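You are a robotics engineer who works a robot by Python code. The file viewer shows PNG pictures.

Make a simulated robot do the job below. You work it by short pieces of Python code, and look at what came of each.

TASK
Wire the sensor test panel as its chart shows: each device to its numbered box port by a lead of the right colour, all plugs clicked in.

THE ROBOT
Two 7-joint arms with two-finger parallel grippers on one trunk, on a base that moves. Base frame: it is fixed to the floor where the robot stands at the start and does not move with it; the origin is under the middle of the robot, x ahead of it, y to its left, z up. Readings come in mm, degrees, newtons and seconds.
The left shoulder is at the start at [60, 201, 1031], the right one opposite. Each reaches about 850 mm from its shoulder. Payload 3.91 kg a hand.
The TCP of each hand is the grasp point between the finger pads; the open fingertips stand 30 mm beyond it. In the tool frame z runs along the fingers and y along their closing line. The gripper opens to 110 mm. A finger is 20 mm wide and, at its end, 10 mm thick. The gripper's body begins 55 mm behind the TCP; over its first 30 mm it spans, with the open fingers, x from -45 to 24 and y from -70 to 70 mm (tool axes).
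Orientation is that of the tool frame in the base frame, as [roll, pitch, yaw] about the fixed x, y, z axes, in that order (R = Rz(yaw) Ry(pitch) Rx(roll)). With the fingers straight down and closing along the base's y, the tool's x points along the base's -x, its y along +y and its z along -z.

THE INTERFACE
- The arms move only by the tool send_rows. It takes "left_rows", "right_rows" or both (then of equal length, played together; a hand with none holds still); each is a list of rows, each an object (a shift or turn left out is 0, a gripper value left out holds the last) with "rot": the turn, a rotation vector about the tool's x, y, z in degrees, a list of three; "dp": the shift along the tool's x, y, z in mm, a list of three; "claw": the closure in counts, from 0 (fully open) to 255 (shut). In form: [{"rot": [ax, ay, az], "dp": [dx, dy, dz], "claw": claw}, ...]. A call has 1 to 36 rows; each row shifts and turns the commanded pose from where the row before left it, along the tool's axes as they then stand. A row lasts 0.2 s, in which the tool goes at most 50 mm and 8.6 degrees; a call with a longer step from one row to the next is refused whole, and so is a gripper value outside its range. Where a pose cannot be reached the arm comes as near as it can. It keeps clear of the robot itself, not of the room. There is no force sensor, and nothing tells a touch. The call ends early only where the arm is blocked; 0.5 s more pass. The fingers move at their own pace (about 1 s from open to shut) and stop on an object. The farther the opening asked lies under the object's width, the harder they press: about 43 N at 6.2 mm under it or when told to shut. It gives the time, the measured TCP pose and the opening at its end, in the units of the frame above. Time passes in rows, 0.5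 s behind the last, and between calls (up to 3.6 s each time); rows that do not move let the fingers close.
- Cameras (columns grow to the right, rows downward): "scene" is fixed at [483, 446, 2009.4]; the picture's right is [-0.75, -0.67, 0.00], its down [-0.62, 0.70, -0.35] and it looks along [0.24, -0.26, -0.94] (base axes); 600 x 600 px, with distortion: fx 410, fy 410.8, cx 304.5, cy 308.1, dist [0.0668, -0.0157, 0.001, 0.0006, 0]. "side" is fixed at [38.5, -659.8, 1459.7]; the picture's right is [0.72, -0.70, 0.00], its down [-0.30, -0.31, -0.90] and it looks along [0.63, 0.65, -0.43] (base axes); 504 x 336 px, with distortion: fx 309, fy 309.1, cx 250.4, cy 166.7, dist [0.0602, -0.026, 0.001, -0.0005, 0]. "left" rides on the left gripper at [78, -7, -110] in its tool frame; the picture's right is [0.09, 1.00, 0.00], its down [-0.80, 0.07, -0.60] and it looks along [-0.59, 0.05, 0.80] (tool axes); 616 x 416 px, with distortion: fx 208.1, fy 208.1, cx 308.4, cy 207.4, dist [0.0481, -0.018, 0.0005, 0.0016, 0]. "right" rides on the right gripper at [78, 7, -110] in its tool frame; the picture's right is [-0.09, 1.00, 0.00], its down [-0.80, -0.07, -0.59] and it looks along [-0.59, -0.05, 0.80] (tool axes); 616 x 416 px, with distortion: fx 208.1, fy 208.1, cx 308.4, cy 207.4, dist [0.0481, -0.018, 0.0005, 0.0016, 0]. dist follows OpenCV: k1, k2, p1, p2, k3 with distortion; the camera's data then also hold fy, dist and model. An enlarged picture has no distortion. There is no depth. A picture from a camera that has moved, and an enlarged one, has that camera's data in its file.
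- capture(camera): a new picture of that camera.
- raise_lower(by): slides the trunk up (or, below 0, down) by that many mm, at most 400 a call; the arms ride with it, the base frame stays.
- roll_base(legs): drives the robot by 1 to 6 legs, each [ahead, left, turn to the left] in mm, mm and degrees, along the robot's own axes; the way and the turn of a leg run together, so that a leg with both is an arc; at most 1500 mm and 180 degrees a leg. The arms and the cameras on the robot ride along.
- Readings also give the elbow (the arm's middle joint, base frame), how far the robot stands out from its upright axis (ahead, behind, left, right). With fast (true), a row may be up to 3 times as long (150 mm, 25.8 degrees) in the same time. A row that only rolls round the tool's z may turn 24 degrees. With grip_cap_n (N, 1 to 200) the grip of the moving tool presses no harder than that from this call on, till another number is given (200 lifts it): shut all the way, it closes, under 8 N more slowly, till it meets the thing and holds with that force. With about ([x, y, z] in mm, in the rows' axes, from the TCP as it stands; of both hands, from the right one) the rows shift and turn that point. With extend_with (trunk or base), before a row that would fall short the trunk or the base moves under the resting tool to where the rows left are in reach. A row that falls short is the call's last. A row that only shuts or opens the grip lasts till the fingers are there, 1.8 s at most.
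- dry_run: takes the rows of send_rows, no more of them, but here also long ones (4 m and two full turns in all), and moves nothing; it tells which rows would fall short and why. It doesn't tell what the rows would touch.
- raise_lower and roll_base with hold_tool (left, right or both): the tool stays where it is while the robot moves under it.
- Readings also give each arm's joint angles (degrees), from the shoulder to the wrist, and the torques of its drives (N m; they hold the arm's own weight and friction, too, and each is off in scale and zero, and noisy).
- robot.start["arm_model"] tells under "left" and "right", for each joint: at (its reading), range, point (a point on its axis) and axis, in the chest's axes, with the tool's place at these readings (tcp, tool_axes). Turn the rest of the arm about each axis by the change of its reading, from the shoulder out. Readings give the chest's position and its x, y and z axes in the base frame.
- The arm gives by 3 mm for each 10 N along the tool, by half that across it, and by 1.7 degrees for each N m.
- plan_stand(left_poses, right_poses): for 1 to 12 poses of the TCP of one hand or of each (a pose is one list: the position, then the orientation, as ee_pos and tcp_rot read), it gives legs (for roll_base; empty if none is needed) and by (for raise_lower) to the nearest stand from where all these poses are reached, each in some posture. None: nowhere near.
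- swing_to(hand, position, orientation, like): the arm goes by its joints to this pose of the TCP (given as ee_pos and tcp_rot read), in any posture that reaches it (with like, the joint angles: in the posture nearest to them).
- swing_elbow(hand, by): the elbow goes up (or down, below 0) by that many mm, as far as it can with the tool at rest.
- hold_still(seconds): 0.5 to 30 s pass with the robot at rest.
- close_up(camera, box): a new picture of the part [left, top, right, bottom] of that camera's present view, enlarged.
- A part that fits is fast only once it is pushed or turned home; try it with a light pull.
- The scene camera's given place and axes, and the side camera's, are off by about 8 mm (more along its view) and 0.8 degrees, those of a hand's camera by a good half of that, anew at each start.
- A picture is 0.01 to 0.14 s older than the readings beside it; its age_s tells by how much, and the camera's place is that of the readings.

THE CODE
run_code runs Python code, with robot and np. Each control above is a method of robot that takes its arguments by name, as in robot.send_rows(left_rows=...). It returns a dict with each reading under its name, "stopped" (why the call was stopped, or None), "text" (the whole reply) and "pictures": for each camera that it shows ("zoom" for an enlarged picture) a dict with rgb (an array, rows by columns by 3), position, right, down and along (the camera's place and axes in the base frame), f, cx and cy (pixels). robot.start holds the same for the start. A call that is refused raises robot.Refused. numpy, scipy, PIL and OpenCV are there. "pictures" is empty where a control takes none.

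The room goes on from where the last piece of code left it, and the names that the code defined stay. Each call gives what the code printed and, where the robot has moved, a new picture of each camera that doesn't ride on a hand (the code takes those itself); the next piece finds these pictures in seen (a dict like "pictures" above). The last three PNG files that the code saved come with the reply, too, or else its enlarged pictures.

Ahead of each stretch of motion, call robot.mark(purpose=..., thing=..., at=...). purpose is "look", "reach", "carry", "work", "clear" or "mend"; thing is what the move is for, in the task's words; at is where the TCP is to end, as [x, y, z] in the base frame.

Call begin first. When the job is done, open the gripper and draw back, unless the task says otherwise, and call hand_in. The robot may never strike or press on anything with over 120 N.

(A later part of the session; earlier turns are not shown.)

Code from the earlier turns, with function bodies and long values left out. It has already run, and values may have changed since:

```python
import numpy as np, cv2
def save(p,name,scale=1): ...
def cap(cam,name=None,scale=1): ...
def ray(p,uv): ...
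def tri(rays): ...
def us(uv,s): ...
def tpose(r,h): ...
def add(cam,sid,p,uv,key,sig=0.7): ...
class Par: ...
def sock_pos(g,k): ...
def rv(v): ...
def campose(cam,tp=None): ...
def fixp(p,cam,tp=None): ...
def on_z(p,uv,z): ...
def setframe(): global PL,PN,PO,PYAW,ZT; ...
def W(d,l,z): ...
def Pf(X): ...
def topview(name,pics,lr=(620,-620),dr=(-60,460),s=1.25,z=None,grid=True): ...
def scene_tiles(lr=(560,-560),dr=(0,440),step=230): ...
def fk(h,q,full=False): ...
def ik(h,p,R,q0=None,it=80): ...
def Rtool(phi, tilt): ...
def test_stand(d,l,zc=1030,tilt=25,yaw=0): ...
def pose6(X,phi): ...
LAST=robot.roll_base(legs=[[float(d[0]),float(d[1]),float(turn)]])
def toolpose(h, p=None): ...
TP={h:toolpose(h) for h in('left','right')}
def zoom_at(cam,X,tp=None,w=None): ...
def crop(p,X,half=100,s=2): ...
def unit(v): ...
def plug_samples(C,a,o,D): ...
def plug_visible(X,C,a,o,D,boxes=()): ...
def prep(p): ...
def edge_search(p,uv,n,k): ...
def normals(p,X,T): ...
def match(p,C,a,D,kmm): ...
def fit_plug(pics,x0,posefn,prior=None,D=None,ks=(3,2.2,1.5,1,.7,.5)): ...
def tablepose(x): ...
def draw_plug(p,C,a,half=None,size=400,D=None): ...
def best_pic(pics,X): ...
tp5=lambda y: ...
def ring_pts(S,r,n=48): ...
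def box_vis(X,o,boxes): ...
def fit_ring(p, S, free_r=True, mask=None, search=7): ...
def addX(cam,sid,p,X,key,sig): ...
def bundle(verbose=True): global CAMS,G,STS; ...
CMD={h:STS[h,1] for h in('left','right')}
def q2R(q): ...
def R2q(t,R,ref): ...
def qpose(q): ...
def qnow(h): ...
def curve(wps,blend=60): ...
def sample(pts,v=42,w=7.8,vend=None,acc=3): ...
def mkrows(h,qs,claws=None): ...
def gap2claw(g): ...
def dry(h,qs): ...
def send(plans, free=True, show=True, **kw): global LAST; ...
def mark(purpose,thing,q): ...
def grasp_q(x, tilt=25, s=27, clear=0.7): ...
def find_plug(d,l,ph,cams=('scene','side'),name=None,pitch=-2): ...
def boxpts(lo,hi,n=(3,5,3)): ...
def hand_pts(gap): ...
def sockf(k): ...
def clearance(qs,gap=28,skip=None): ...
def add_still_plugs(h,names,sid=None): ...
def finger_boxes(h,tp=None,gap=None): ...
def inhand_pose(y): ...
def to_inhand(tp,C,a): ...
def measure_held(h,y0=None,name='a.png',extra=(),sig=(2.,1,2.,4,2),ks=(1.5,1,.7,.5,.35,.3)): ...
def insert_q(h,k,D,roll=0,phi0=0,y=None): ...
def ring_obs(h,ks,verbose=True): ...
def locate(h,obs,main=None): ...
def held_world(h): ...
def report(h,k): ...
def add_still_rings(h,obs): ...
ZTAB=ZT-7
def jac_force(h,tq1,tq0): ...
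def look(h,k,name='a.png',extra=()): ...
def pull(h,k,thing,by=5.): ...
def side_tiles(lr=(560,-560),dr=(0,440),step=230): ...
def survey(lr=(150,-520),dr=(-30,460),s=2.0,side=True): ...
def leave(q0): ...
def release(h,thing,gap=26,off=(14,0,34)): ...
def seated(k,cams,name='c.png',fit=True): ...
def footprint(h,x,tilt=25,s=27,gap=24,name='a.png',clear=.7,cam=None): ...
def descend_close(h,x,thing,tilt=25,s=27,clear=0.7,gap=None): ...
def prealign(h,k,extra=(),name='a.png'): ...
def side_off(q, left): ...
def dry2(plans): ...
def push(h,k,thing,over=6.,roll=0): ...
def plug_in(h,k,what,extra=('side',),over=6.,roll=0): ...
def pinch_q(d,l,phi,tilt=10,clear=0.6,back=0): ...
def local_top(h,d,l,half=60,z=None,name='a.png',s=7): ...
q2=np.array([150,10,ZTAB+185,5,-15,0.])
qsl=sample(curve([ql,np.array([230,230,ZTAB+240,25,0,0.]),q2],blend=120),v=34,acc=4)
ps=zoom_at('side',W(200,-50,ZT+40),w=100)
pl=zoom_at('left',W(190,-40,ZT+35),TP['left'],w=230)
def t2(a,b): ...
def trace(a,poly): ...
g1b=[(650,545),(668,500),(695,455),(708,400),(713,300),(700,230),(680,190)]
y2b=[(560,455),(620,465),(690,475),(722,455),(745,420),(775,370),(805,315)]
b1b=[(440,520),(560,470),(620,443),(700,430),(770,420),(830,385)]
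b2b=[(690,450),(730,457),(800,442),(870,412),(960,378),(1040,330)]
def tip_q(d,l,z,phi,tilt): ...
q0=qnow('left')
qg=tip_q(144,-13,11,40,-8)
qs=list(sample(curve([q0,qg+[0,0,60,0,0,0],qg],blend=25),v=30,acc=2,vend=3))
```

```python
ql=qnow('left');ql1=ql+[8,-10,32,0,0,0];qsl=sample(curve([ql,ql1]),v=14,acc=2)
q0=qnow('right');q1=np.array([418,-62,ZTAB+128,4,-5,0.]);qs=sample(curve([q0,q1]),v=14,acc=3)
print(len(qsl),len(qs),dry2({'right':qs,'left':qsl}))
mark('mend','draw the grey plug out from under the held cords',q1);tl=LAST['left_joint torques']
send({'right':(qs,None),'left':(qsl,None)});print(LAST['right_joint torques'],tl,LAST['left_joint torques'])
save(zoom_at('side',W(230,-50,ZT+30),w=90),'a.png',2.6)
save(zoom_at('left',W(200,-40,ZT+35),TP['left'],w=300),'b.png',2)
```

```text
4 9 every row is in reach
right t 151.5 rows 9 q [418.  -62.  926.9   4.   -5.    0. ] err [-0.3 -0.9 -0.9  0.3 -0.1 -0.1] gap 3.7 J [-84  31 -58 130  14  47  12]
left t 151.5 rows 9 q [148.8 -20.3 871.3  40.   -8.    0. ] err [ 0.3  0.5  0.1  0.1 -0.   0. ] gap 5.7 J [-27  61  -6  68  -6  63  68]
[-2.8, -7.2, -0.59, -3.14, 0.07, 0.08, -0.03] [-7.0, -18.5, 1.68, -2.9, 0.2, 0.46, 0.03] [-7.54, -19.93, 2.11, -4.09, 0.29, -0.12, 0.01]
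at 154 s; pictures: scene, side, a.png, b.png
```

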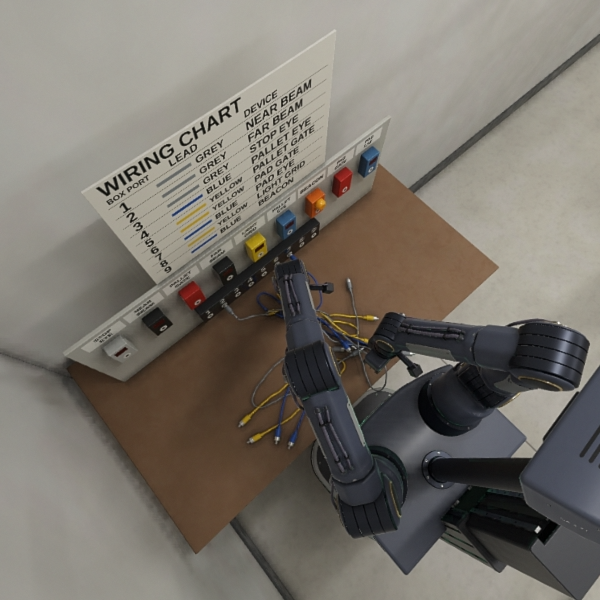

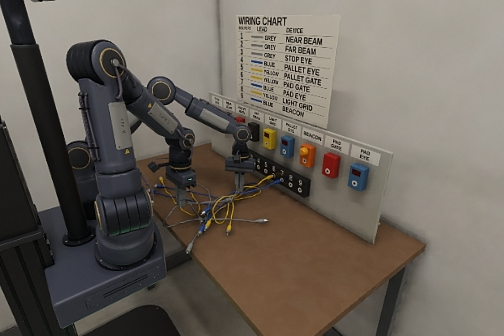

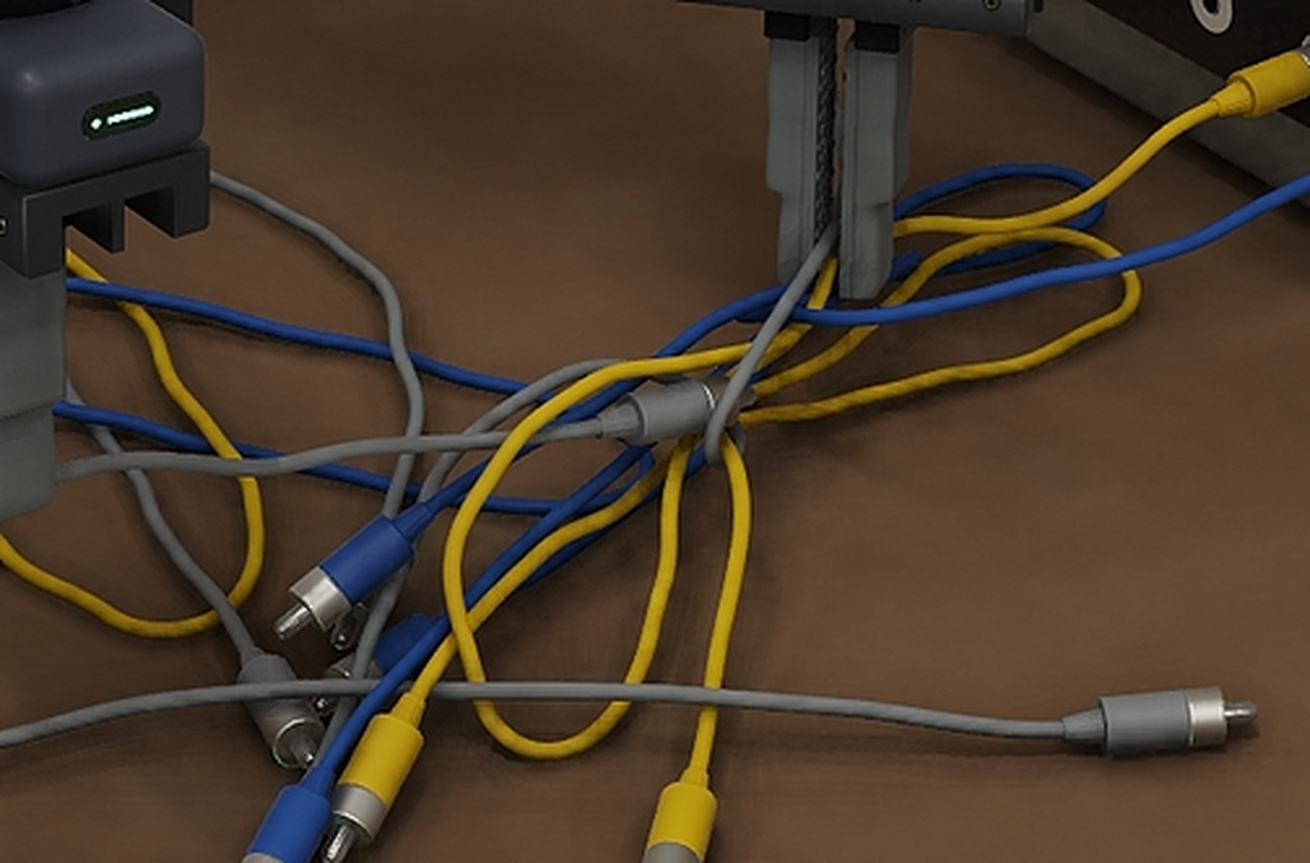

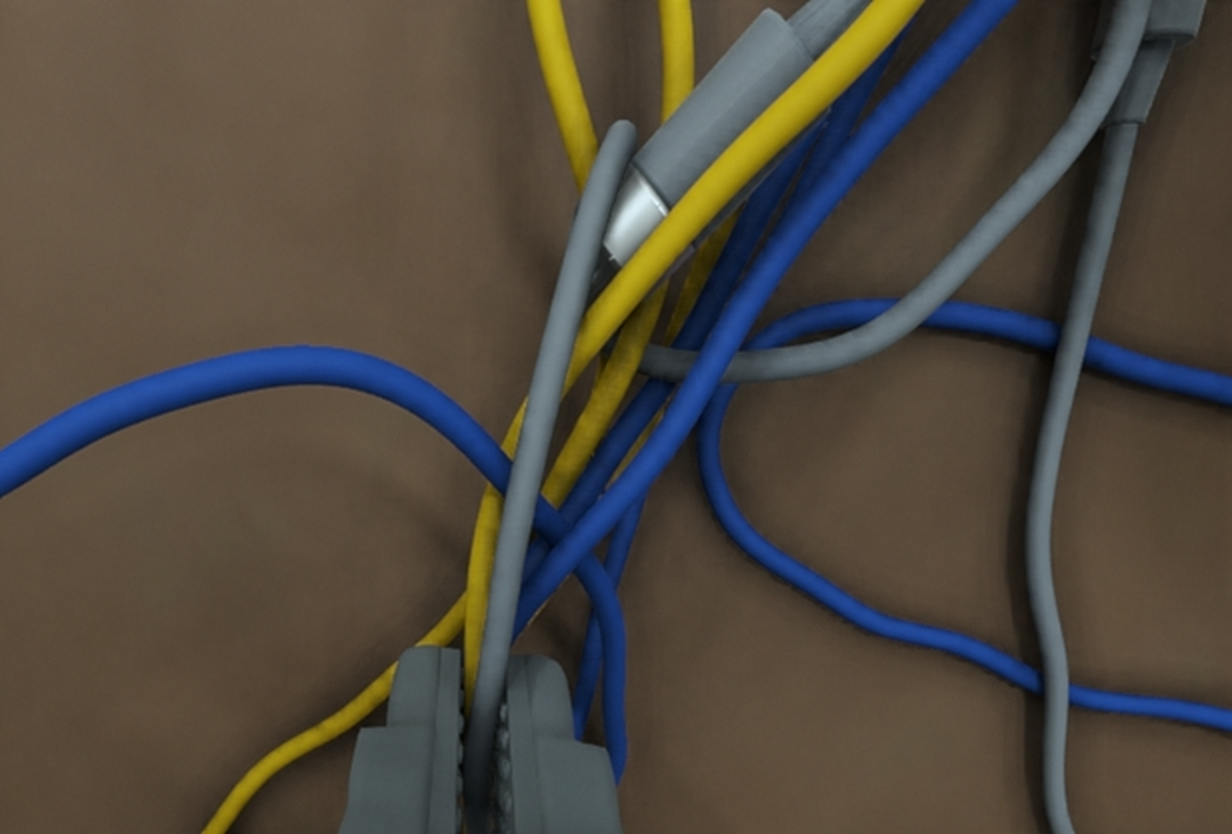

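```python
q0=qnow('right');q1=np.array([428,-55,ZTAB+300,4,-20,0.]);qs=sample(curve([q0,q1]),v=22,acc=2)
print(len(qs),dry2({'right':qs}))
mark('mend','draw the grey plug out from under the held cords',q1)
send({'right':(qs,None)});print(LAST['right_joint torques'],LAST['left_joint torques'])
save(zoom_at('side',W(300,-50,ZT+90),w=130),'a.png',2.6)
cap('right','b.png',2)
```

```text
9 every row is in reach
right t 158.2 rows 9 q [ 428.   -55.  1098.9    4.   -20.     0. ] err [-0.1  0.1  0.8  0.1  0.2  0. ] gap 3.7 J [-93  20 -66 105   8  94  23]
[-2.43, -3.42, -0.07, -5.14, 0.22, 0.31, -0.05] [-7.31, -19.88, 2.16, -4.01, 0.31, -0.01, -0.01]
at 160 s; pictures: scene, side, a.png, b.png
```

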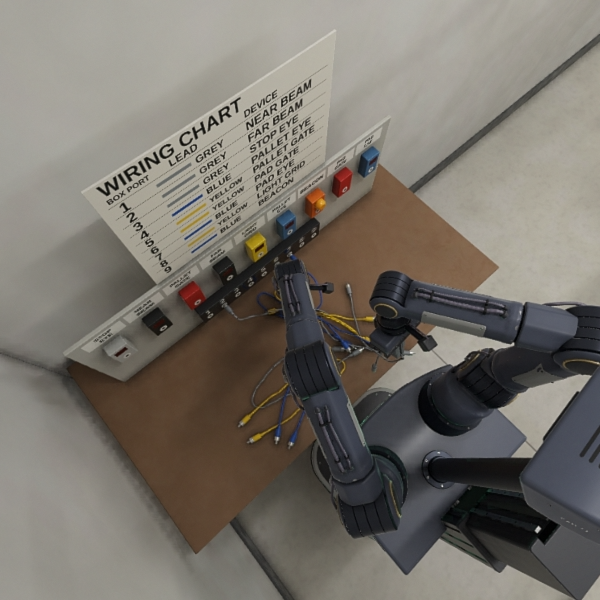

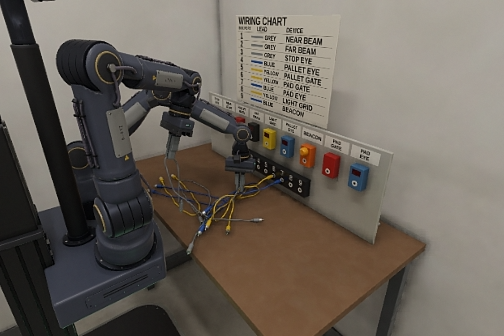

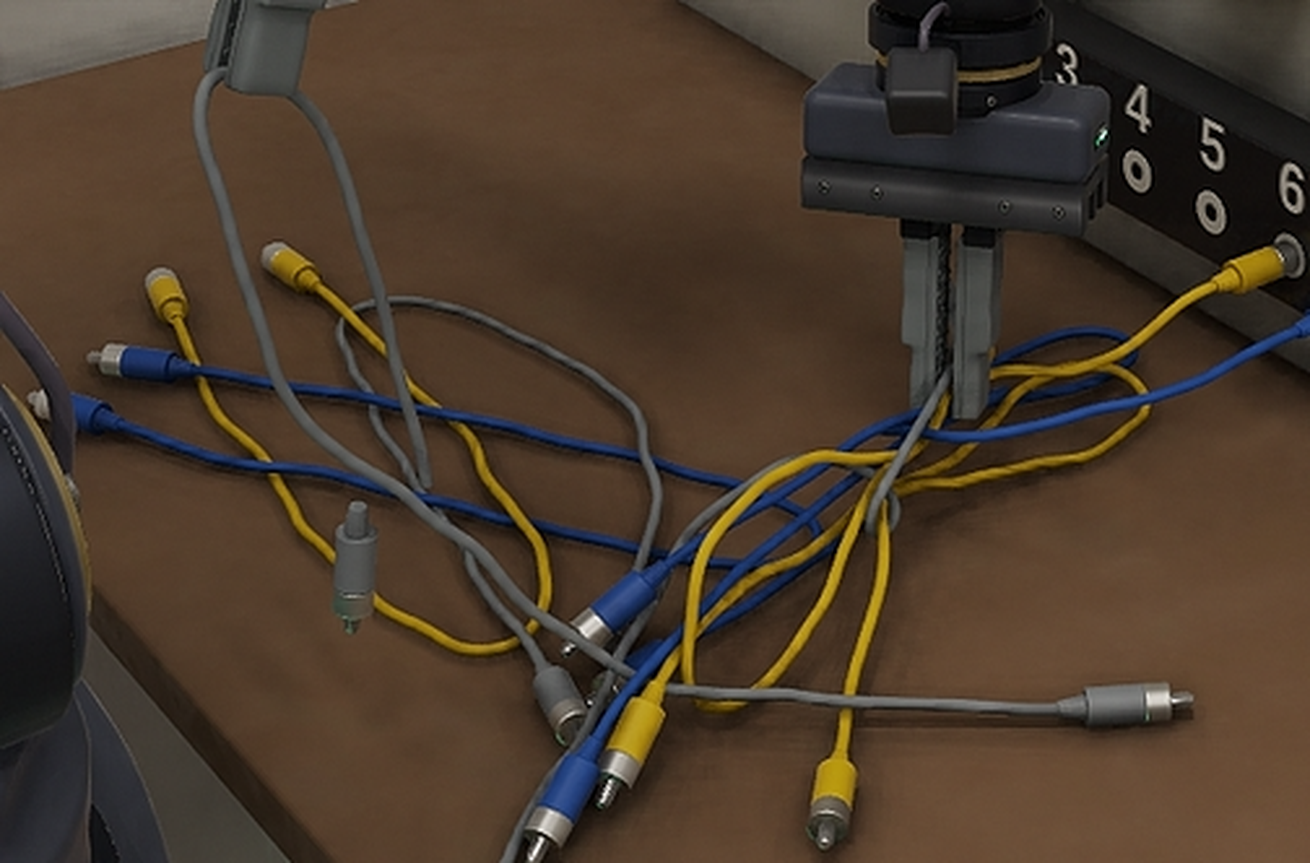

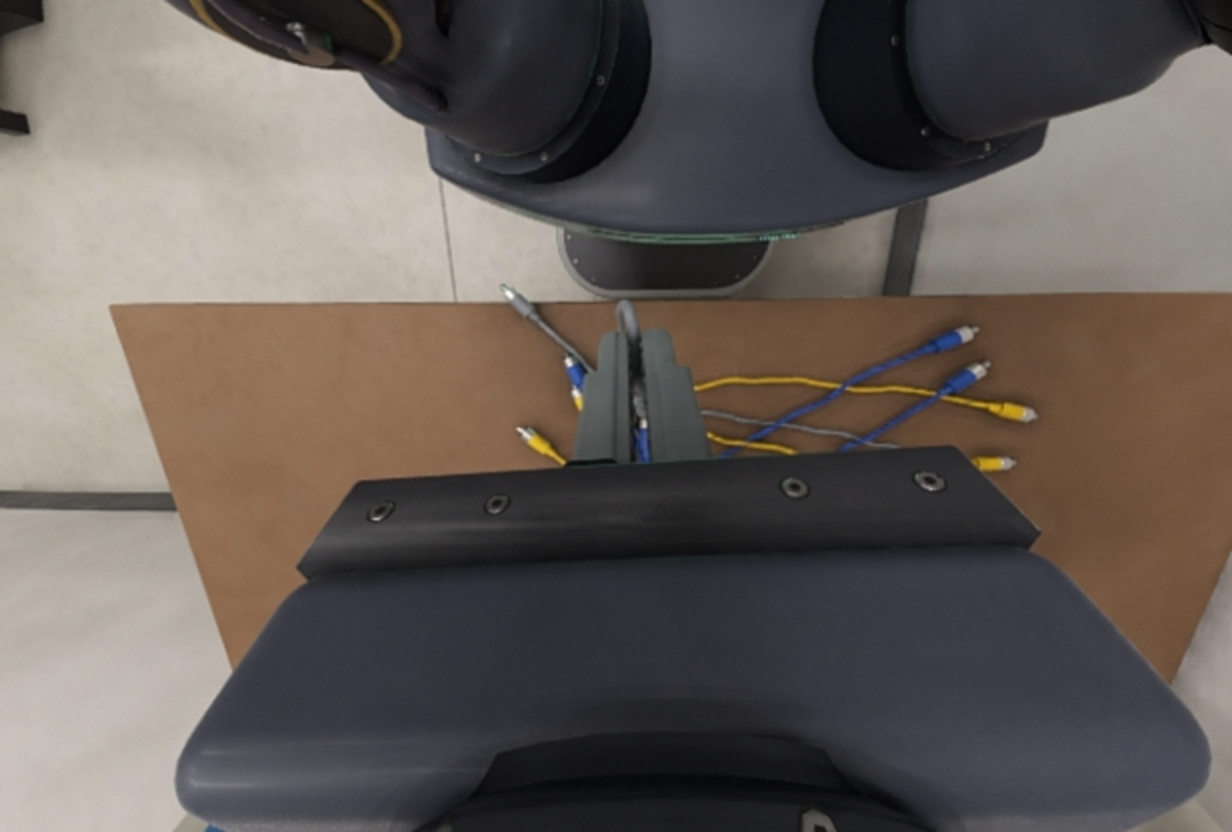

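```python
save(zoom_at('side',W(350,-50,ZT+110),w=130),'a.png',2.6)
save(zoom_at('scene',W(330,-90,ZT+30),w=130),'b.png',1.8)
```

```text
at 161 s; pictures: a.png, b.png
```

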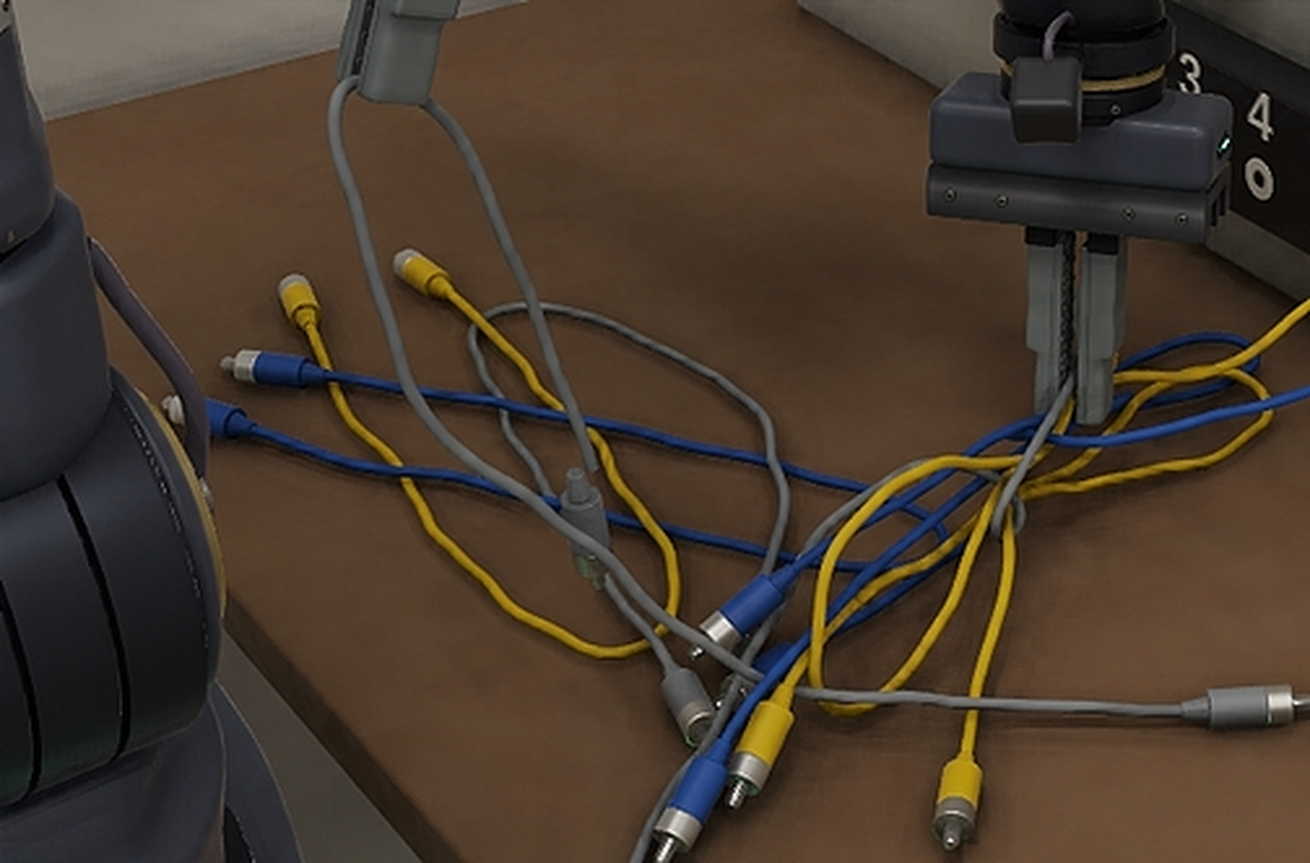

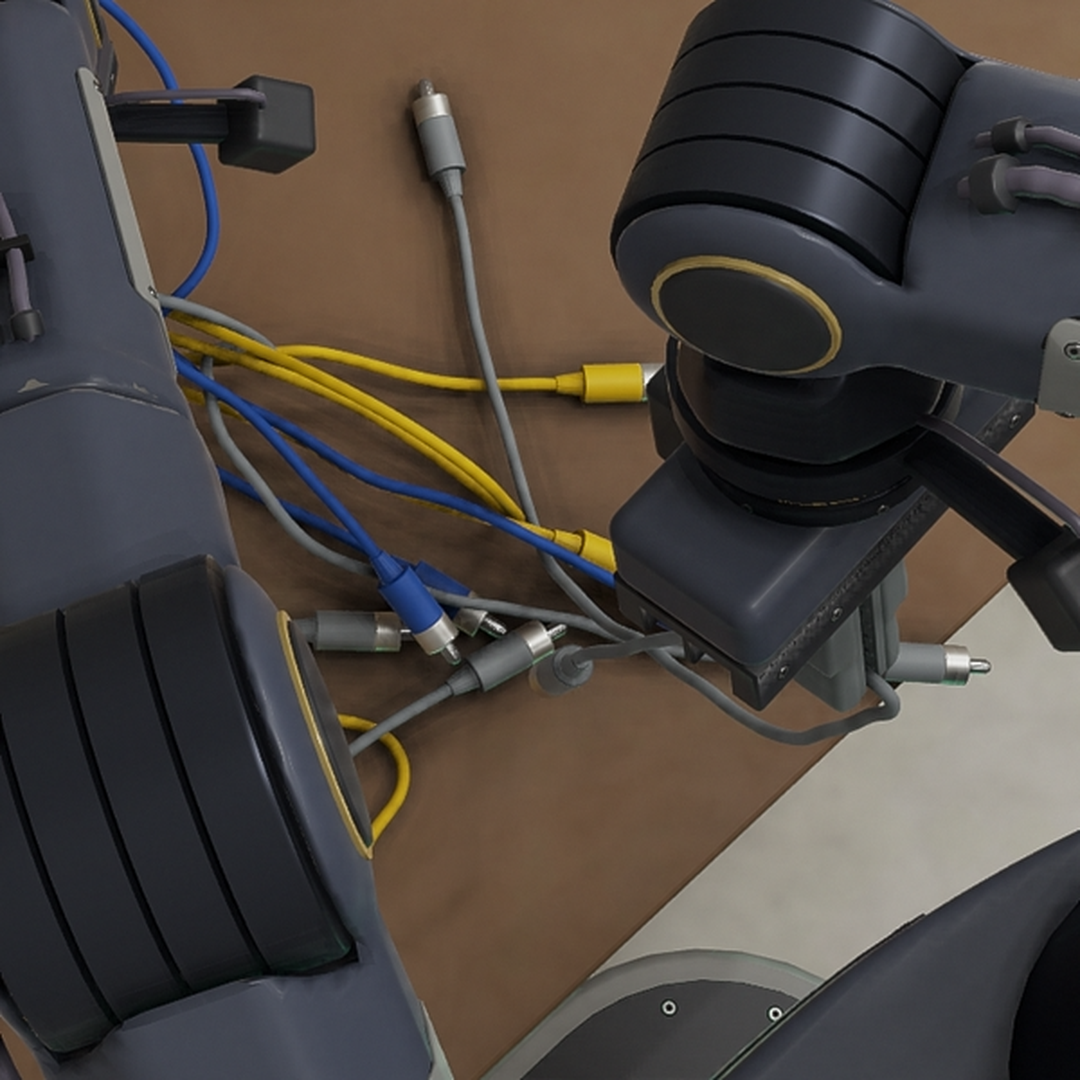

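```python
q0=qnow('right');q1=np.array([415,-380,ZTAB+270,10,-15,0.]);qs=sample(curve([q0,np.array([440,-220,ZTAB+310,6,-18,0.]),q1],blend=120),v=26,acc=3)
print(len(qs),dry2({'right':qs}))
mark('mend','draw the second grey lead clear of the heap',q1)
send({'right':(qs,None)});print(LAST['right_joint torques'],LAST['left_joint torques'])
save(zoom_at('side',W(320,-200,ZT+70),w=150),'a.png',2.6)
save(zoom_at('scene',W(310,-170,ZT+30),w=130),'b.png',1.8)
```

```text
15 every row is in reach
right t 165.5 rows 15 q [ 415.  -380.  1068.9   10.   -15.     0. ] err [-0.8  0.4 -0.4 -0.2 -0.3 -0.1] gap 3.7 J [-66 -22 -65 105 -41 102  -3]
[-1.55, 10.37, 5.18, -3.77, -0.03, 0.28, 0.09] [-7.38, -19.81, 2.17, -4.06, 0.29, 0.01, -0.02]
at 167 s; pictures: scene, side, a.png, b.png
```

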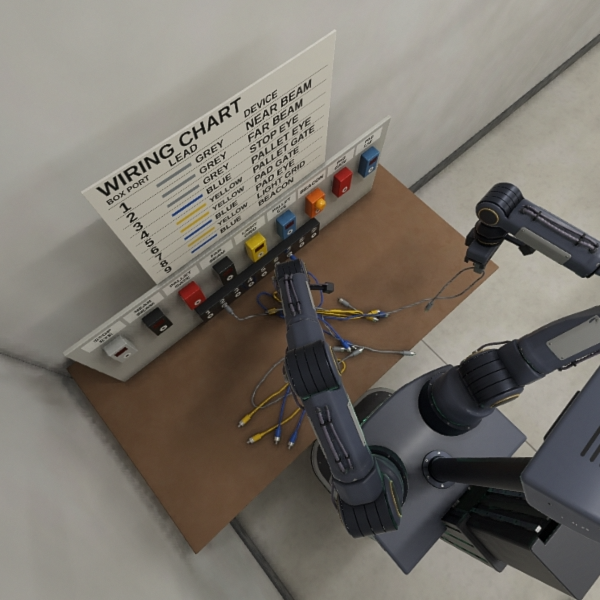

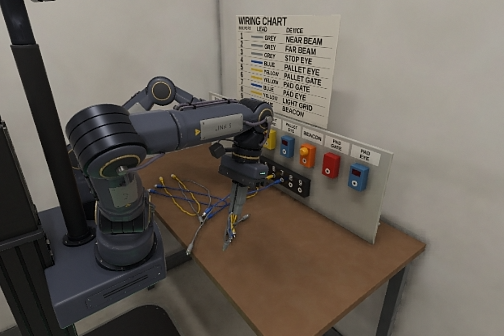

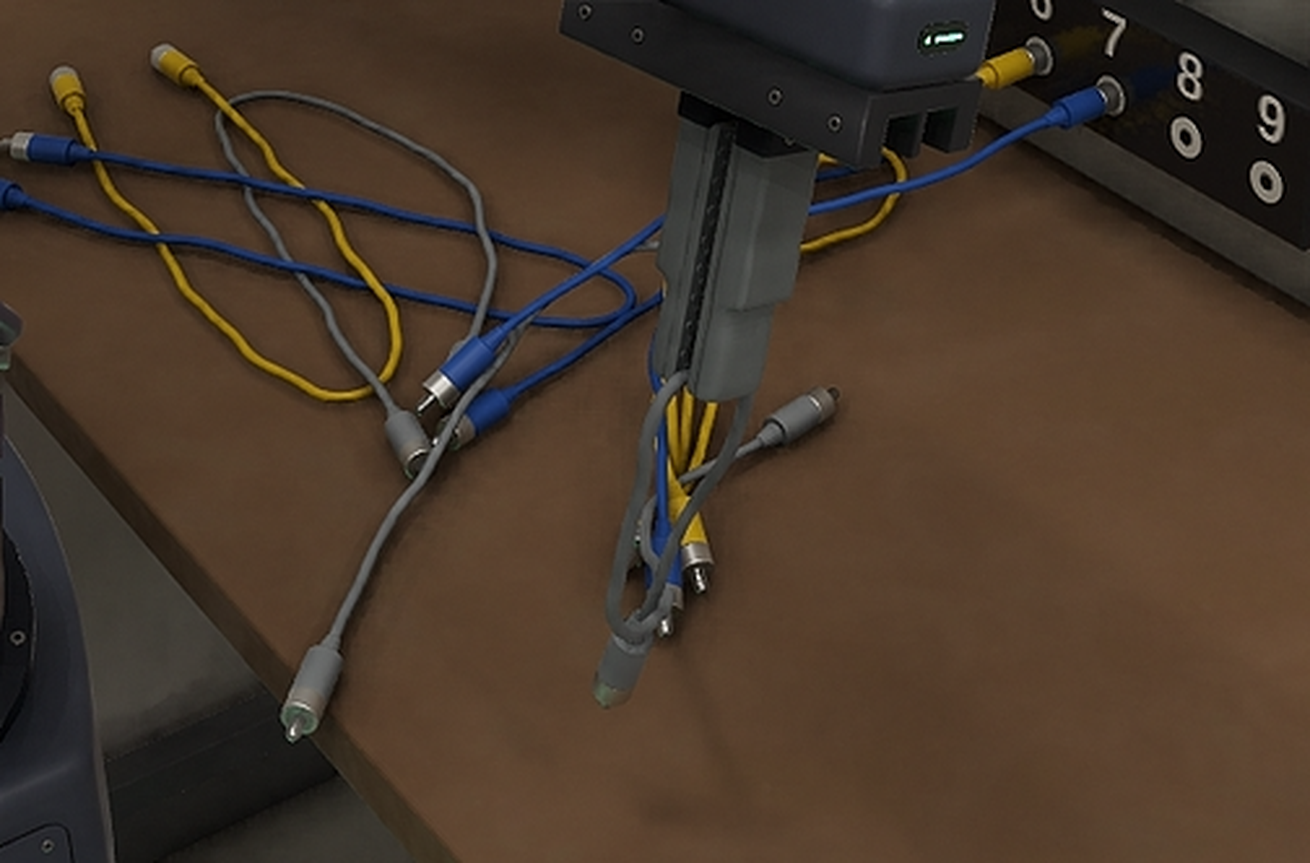

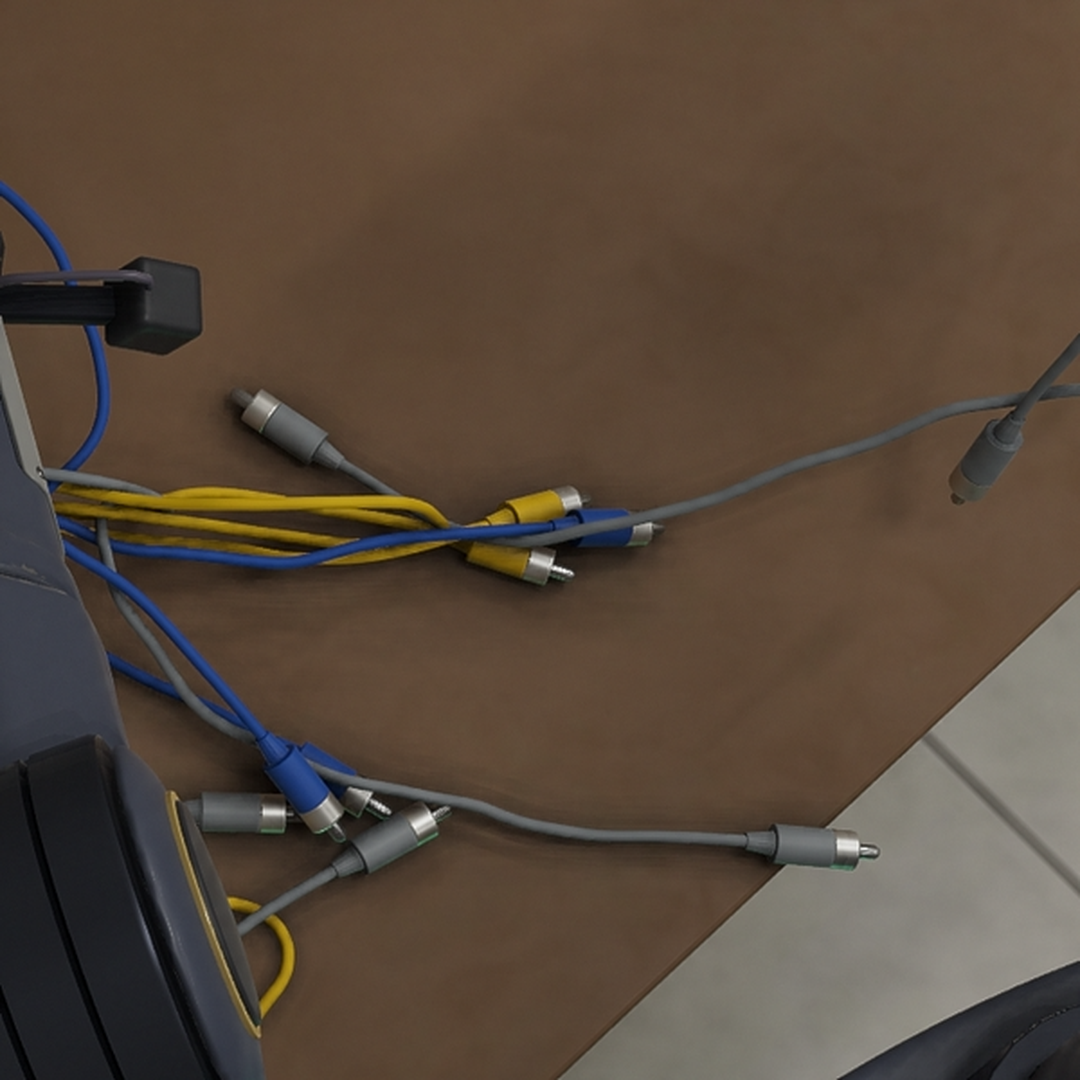

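```python
q0=qnow('right');q1=np.array([405,-470,ZTAB+345,20,-5,0.]);qs=sample(curve([q0,q1]),v=20,acc=3)
print(len(qs),dry2({'right':qs}))
mark('mend','draw the second grey lead clear of the heap',q1)
send({'right':(qs,None)});print(LAST['right_joint torques'],LAST['left_joint torques'])
save(zoom_at('side',W(300,-200,ZT+50),w=130),'a.png',2.6)
save(zoom_at('scene',W(300,-200,ZT+30),w=130),'b.png',1.8)
```

```text
8 every row is in reach
right t 168.5 rows 8 q [ 405.  -470.  1143.9   20.    -5.     0. ] err [-1.1 -0.3  0.6  0.1 -0.2 -0.2] gap 3.7 J [-53 -19 -62  85 -40 103 -36]
[-1.29, 10.36, 4.71, -4.17, -0.28, 0.04, 0.04] [-7.24, -19.69, 1.88, -4.0, 0.2, 0.02, -0.01]
at 170 s; pictures: scene, side, a.png, b.png
```

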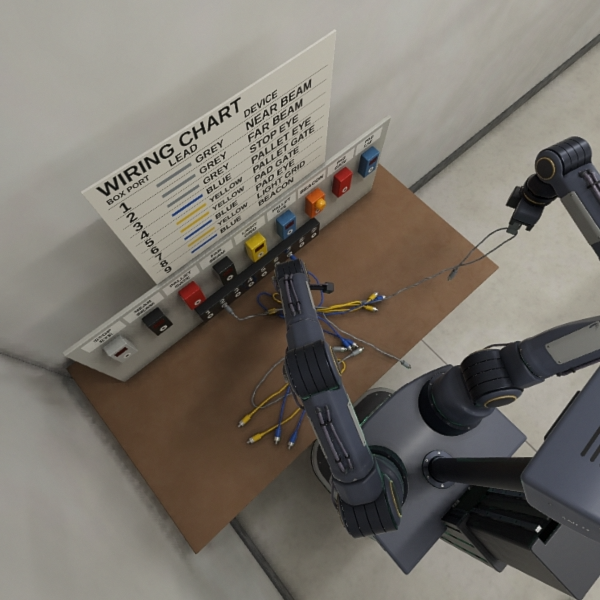

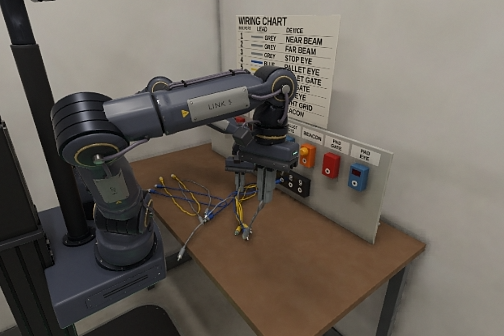

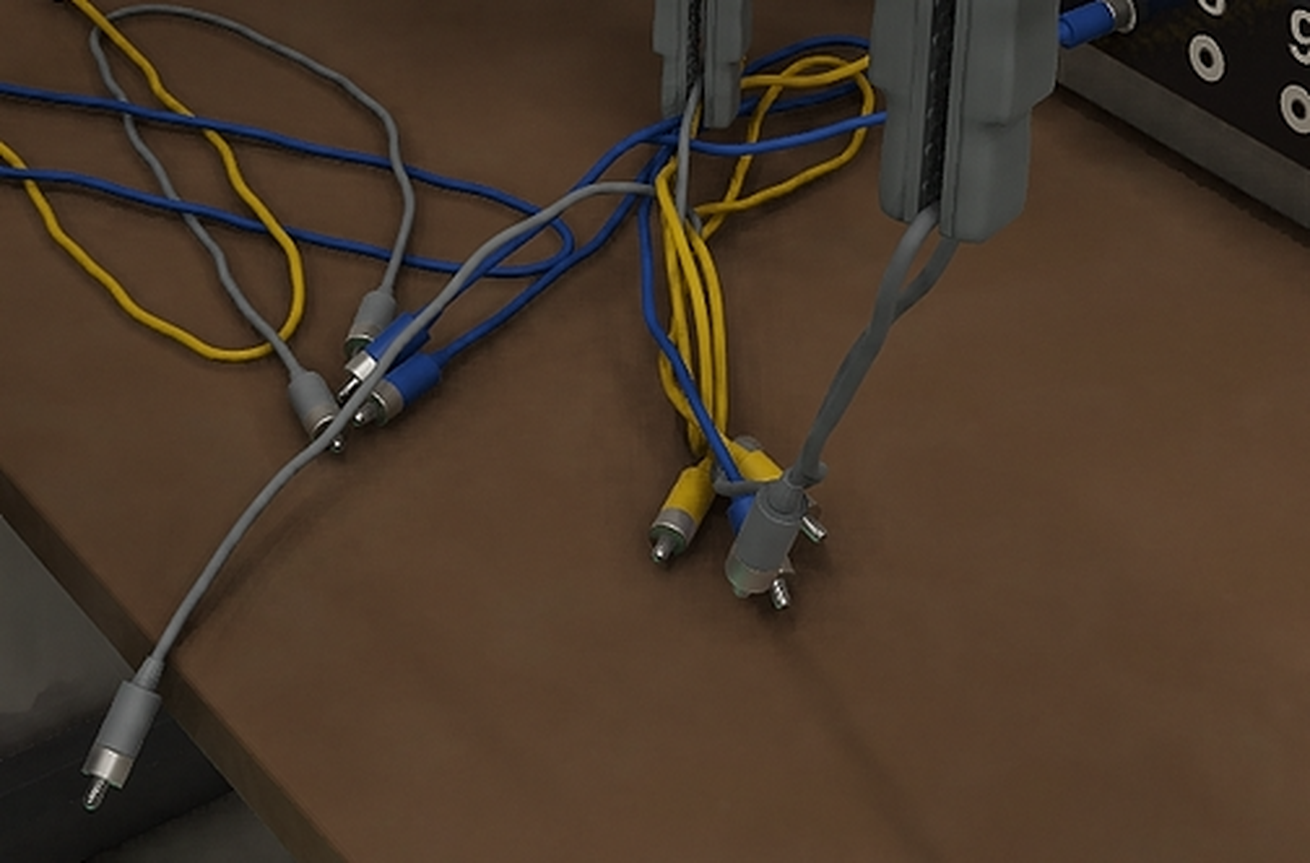

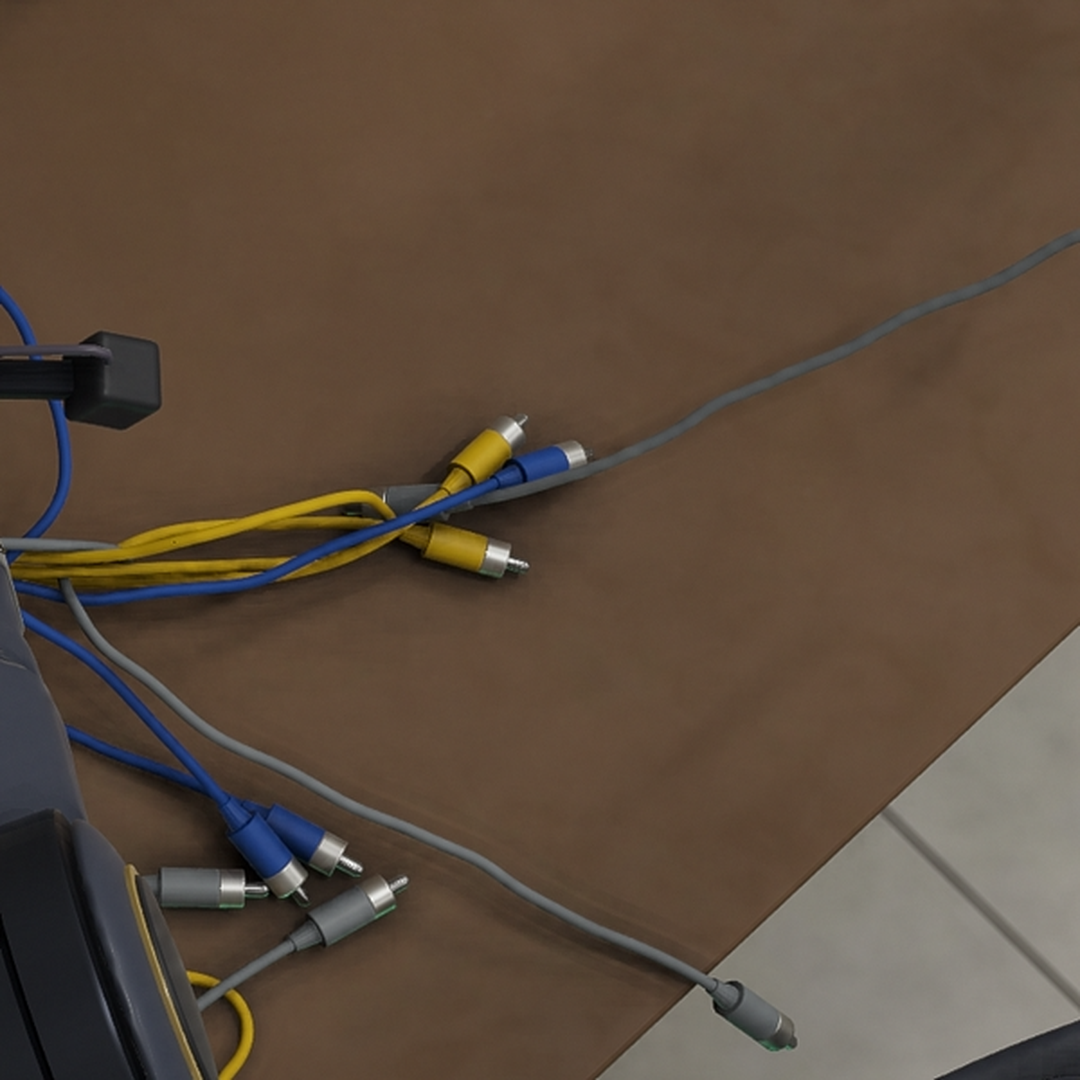

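```python
q0=qnow('right');q1=np.array([395,-585,ZTAB+320,32,-5,0.]);qs=sample(curve([q0,q1]),v=22,acc=2)
print(len(qs),dry2({'right':qs}))
mark('mend','draw the second grey lead clear of the heap',q1)
send({'right':(qs,None)});print(LAST['right_joint torques'],LAST['left_joint torques'])
save(zoom_at('scene',W(300,-260,ZT+30),w=170),'b.png',1.8)
```

```text
7 every row is in reach
right t 176.2 rows 7 q [ 395.  -585.  1118.9   32.    -5.    -0. ] err [-0.3  0.3 -1.5  0.2  0.2  0.2] gap 3.7 J [-78 -26 -92  68 -50 103 -61]
[-1.94, 20.19, 5.48, -3.48, -0.01, -0.02, 0.02] [-7.28, -19.97, 2.2, -4.03, 0.32, 0.04, -0.02]
at 177 s; pictures: scene, side, b.png
```

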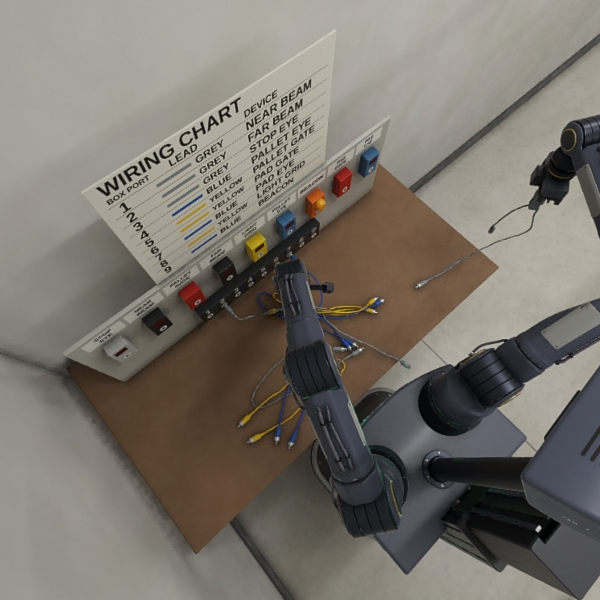

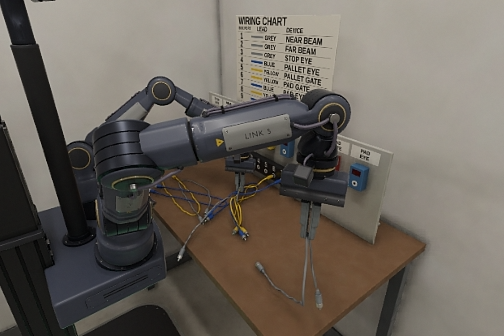

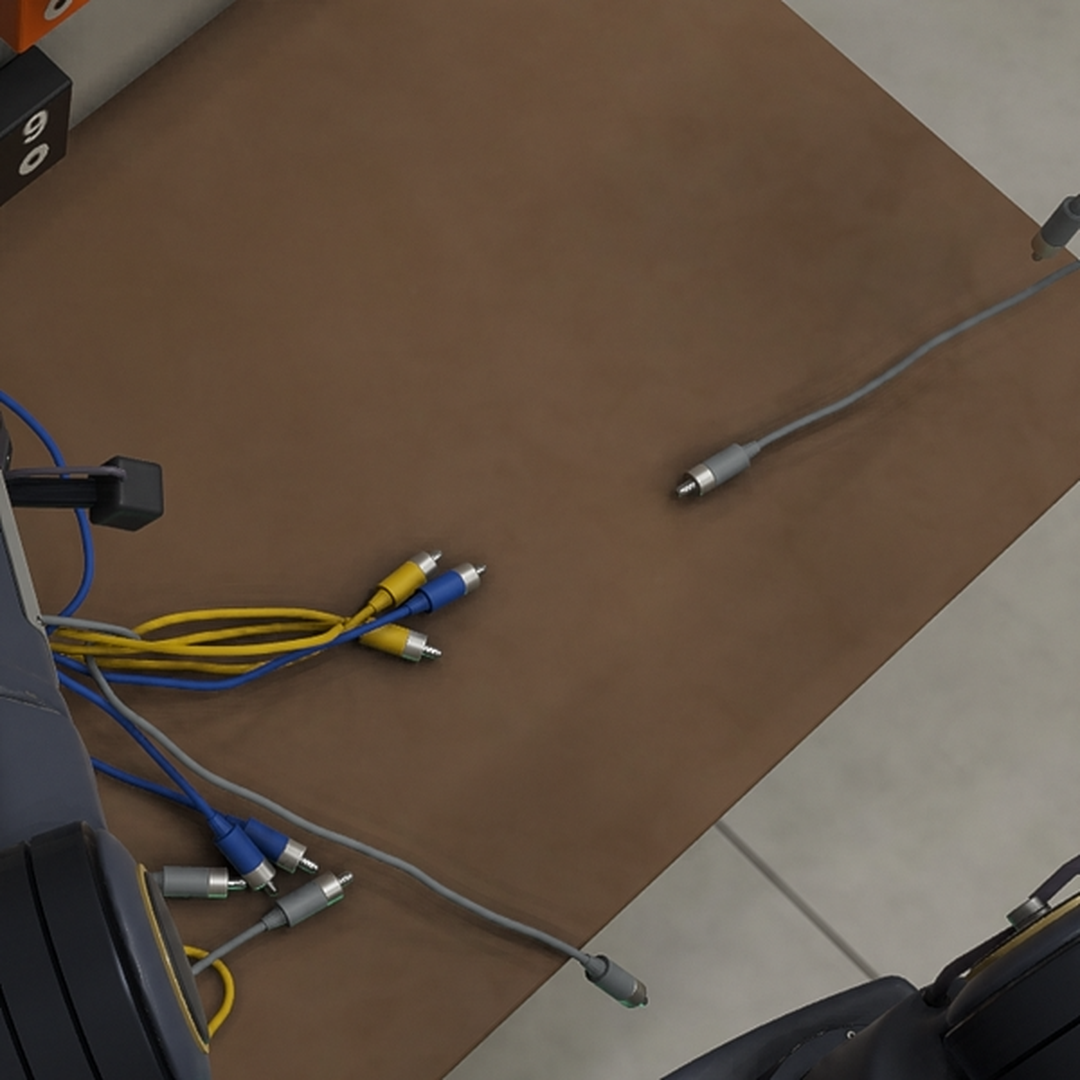

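```python
survey((200,-600),s=1.7,side=False)
print(qnow('left'),qnow('right'))
```

```text
[148.91 -20.22 871.3   40.02  -8.01   0.01] [ 394.92 -584.92 1118.49   32.06   -4.96    0.06]
at 185 s; pictures: a.png
```

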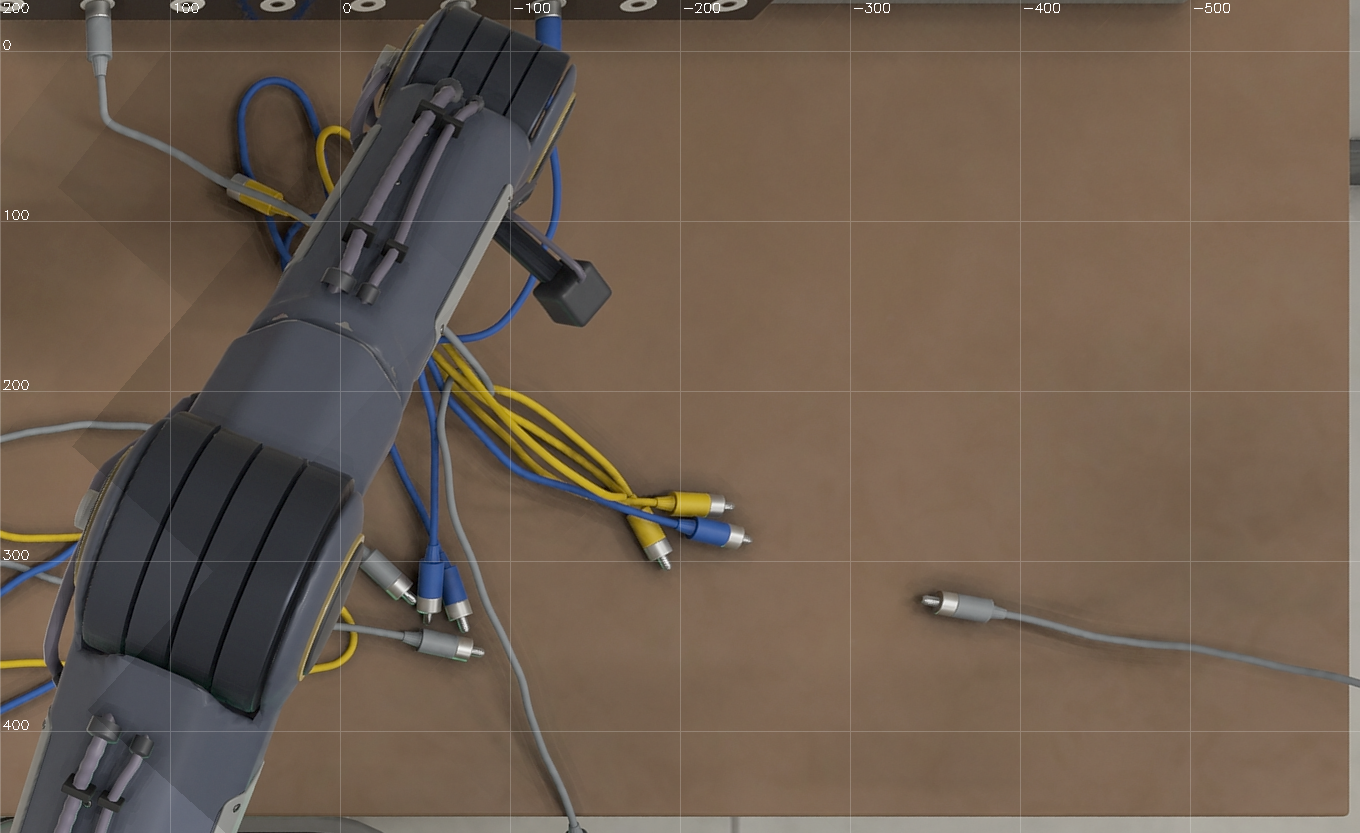

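```python
ql=qnow('left');q1=tip_q(152,-8,14,92,0)
qs=list(sample(curve([ql,q1]),v=12,w=7,acc=2));n=len(qs)
q2=q1+[5,5,75,0,0,0];q3=np.array([215,30,ZTAB+200,60,15,0.])
qs2=list(sample(curve([q1,q2,q3],blend=40),v=30,acc=2))
print(n,len(qs2),dry('left',qs+qs2),clearance(qs+qs2,26))
mark('clear','cords of the heap',q3)
send({'left':(qs+[q1]+qs2,[None]*n+[gap2claw(26)]+[None]*len(qs2))},grip_cap_n=200)
save(zoom_at('side',W(170,-20,ZT+20),w=110),'a.png',2.6)
```

```text
9 8 every row is in reach {'fing-panel': (114.6, 0), 'fing-table': (13.7, 8), 'dome': (136.5, 10), 'plugs': (33.3, 8), 'body-panel': (71.9, 1), 'body-table': (98.7, 8)}
left t 193.7 rows 18 q [215.   30.  998.9  60.   15.   -0. ] err [ 1.6 -0.2 -0.6 -0.2 -0.   0.1] gap 26.0 J [-52  42 -26  87 -17  66  98]
at 195 s; pictures: scene, side, a.png
```

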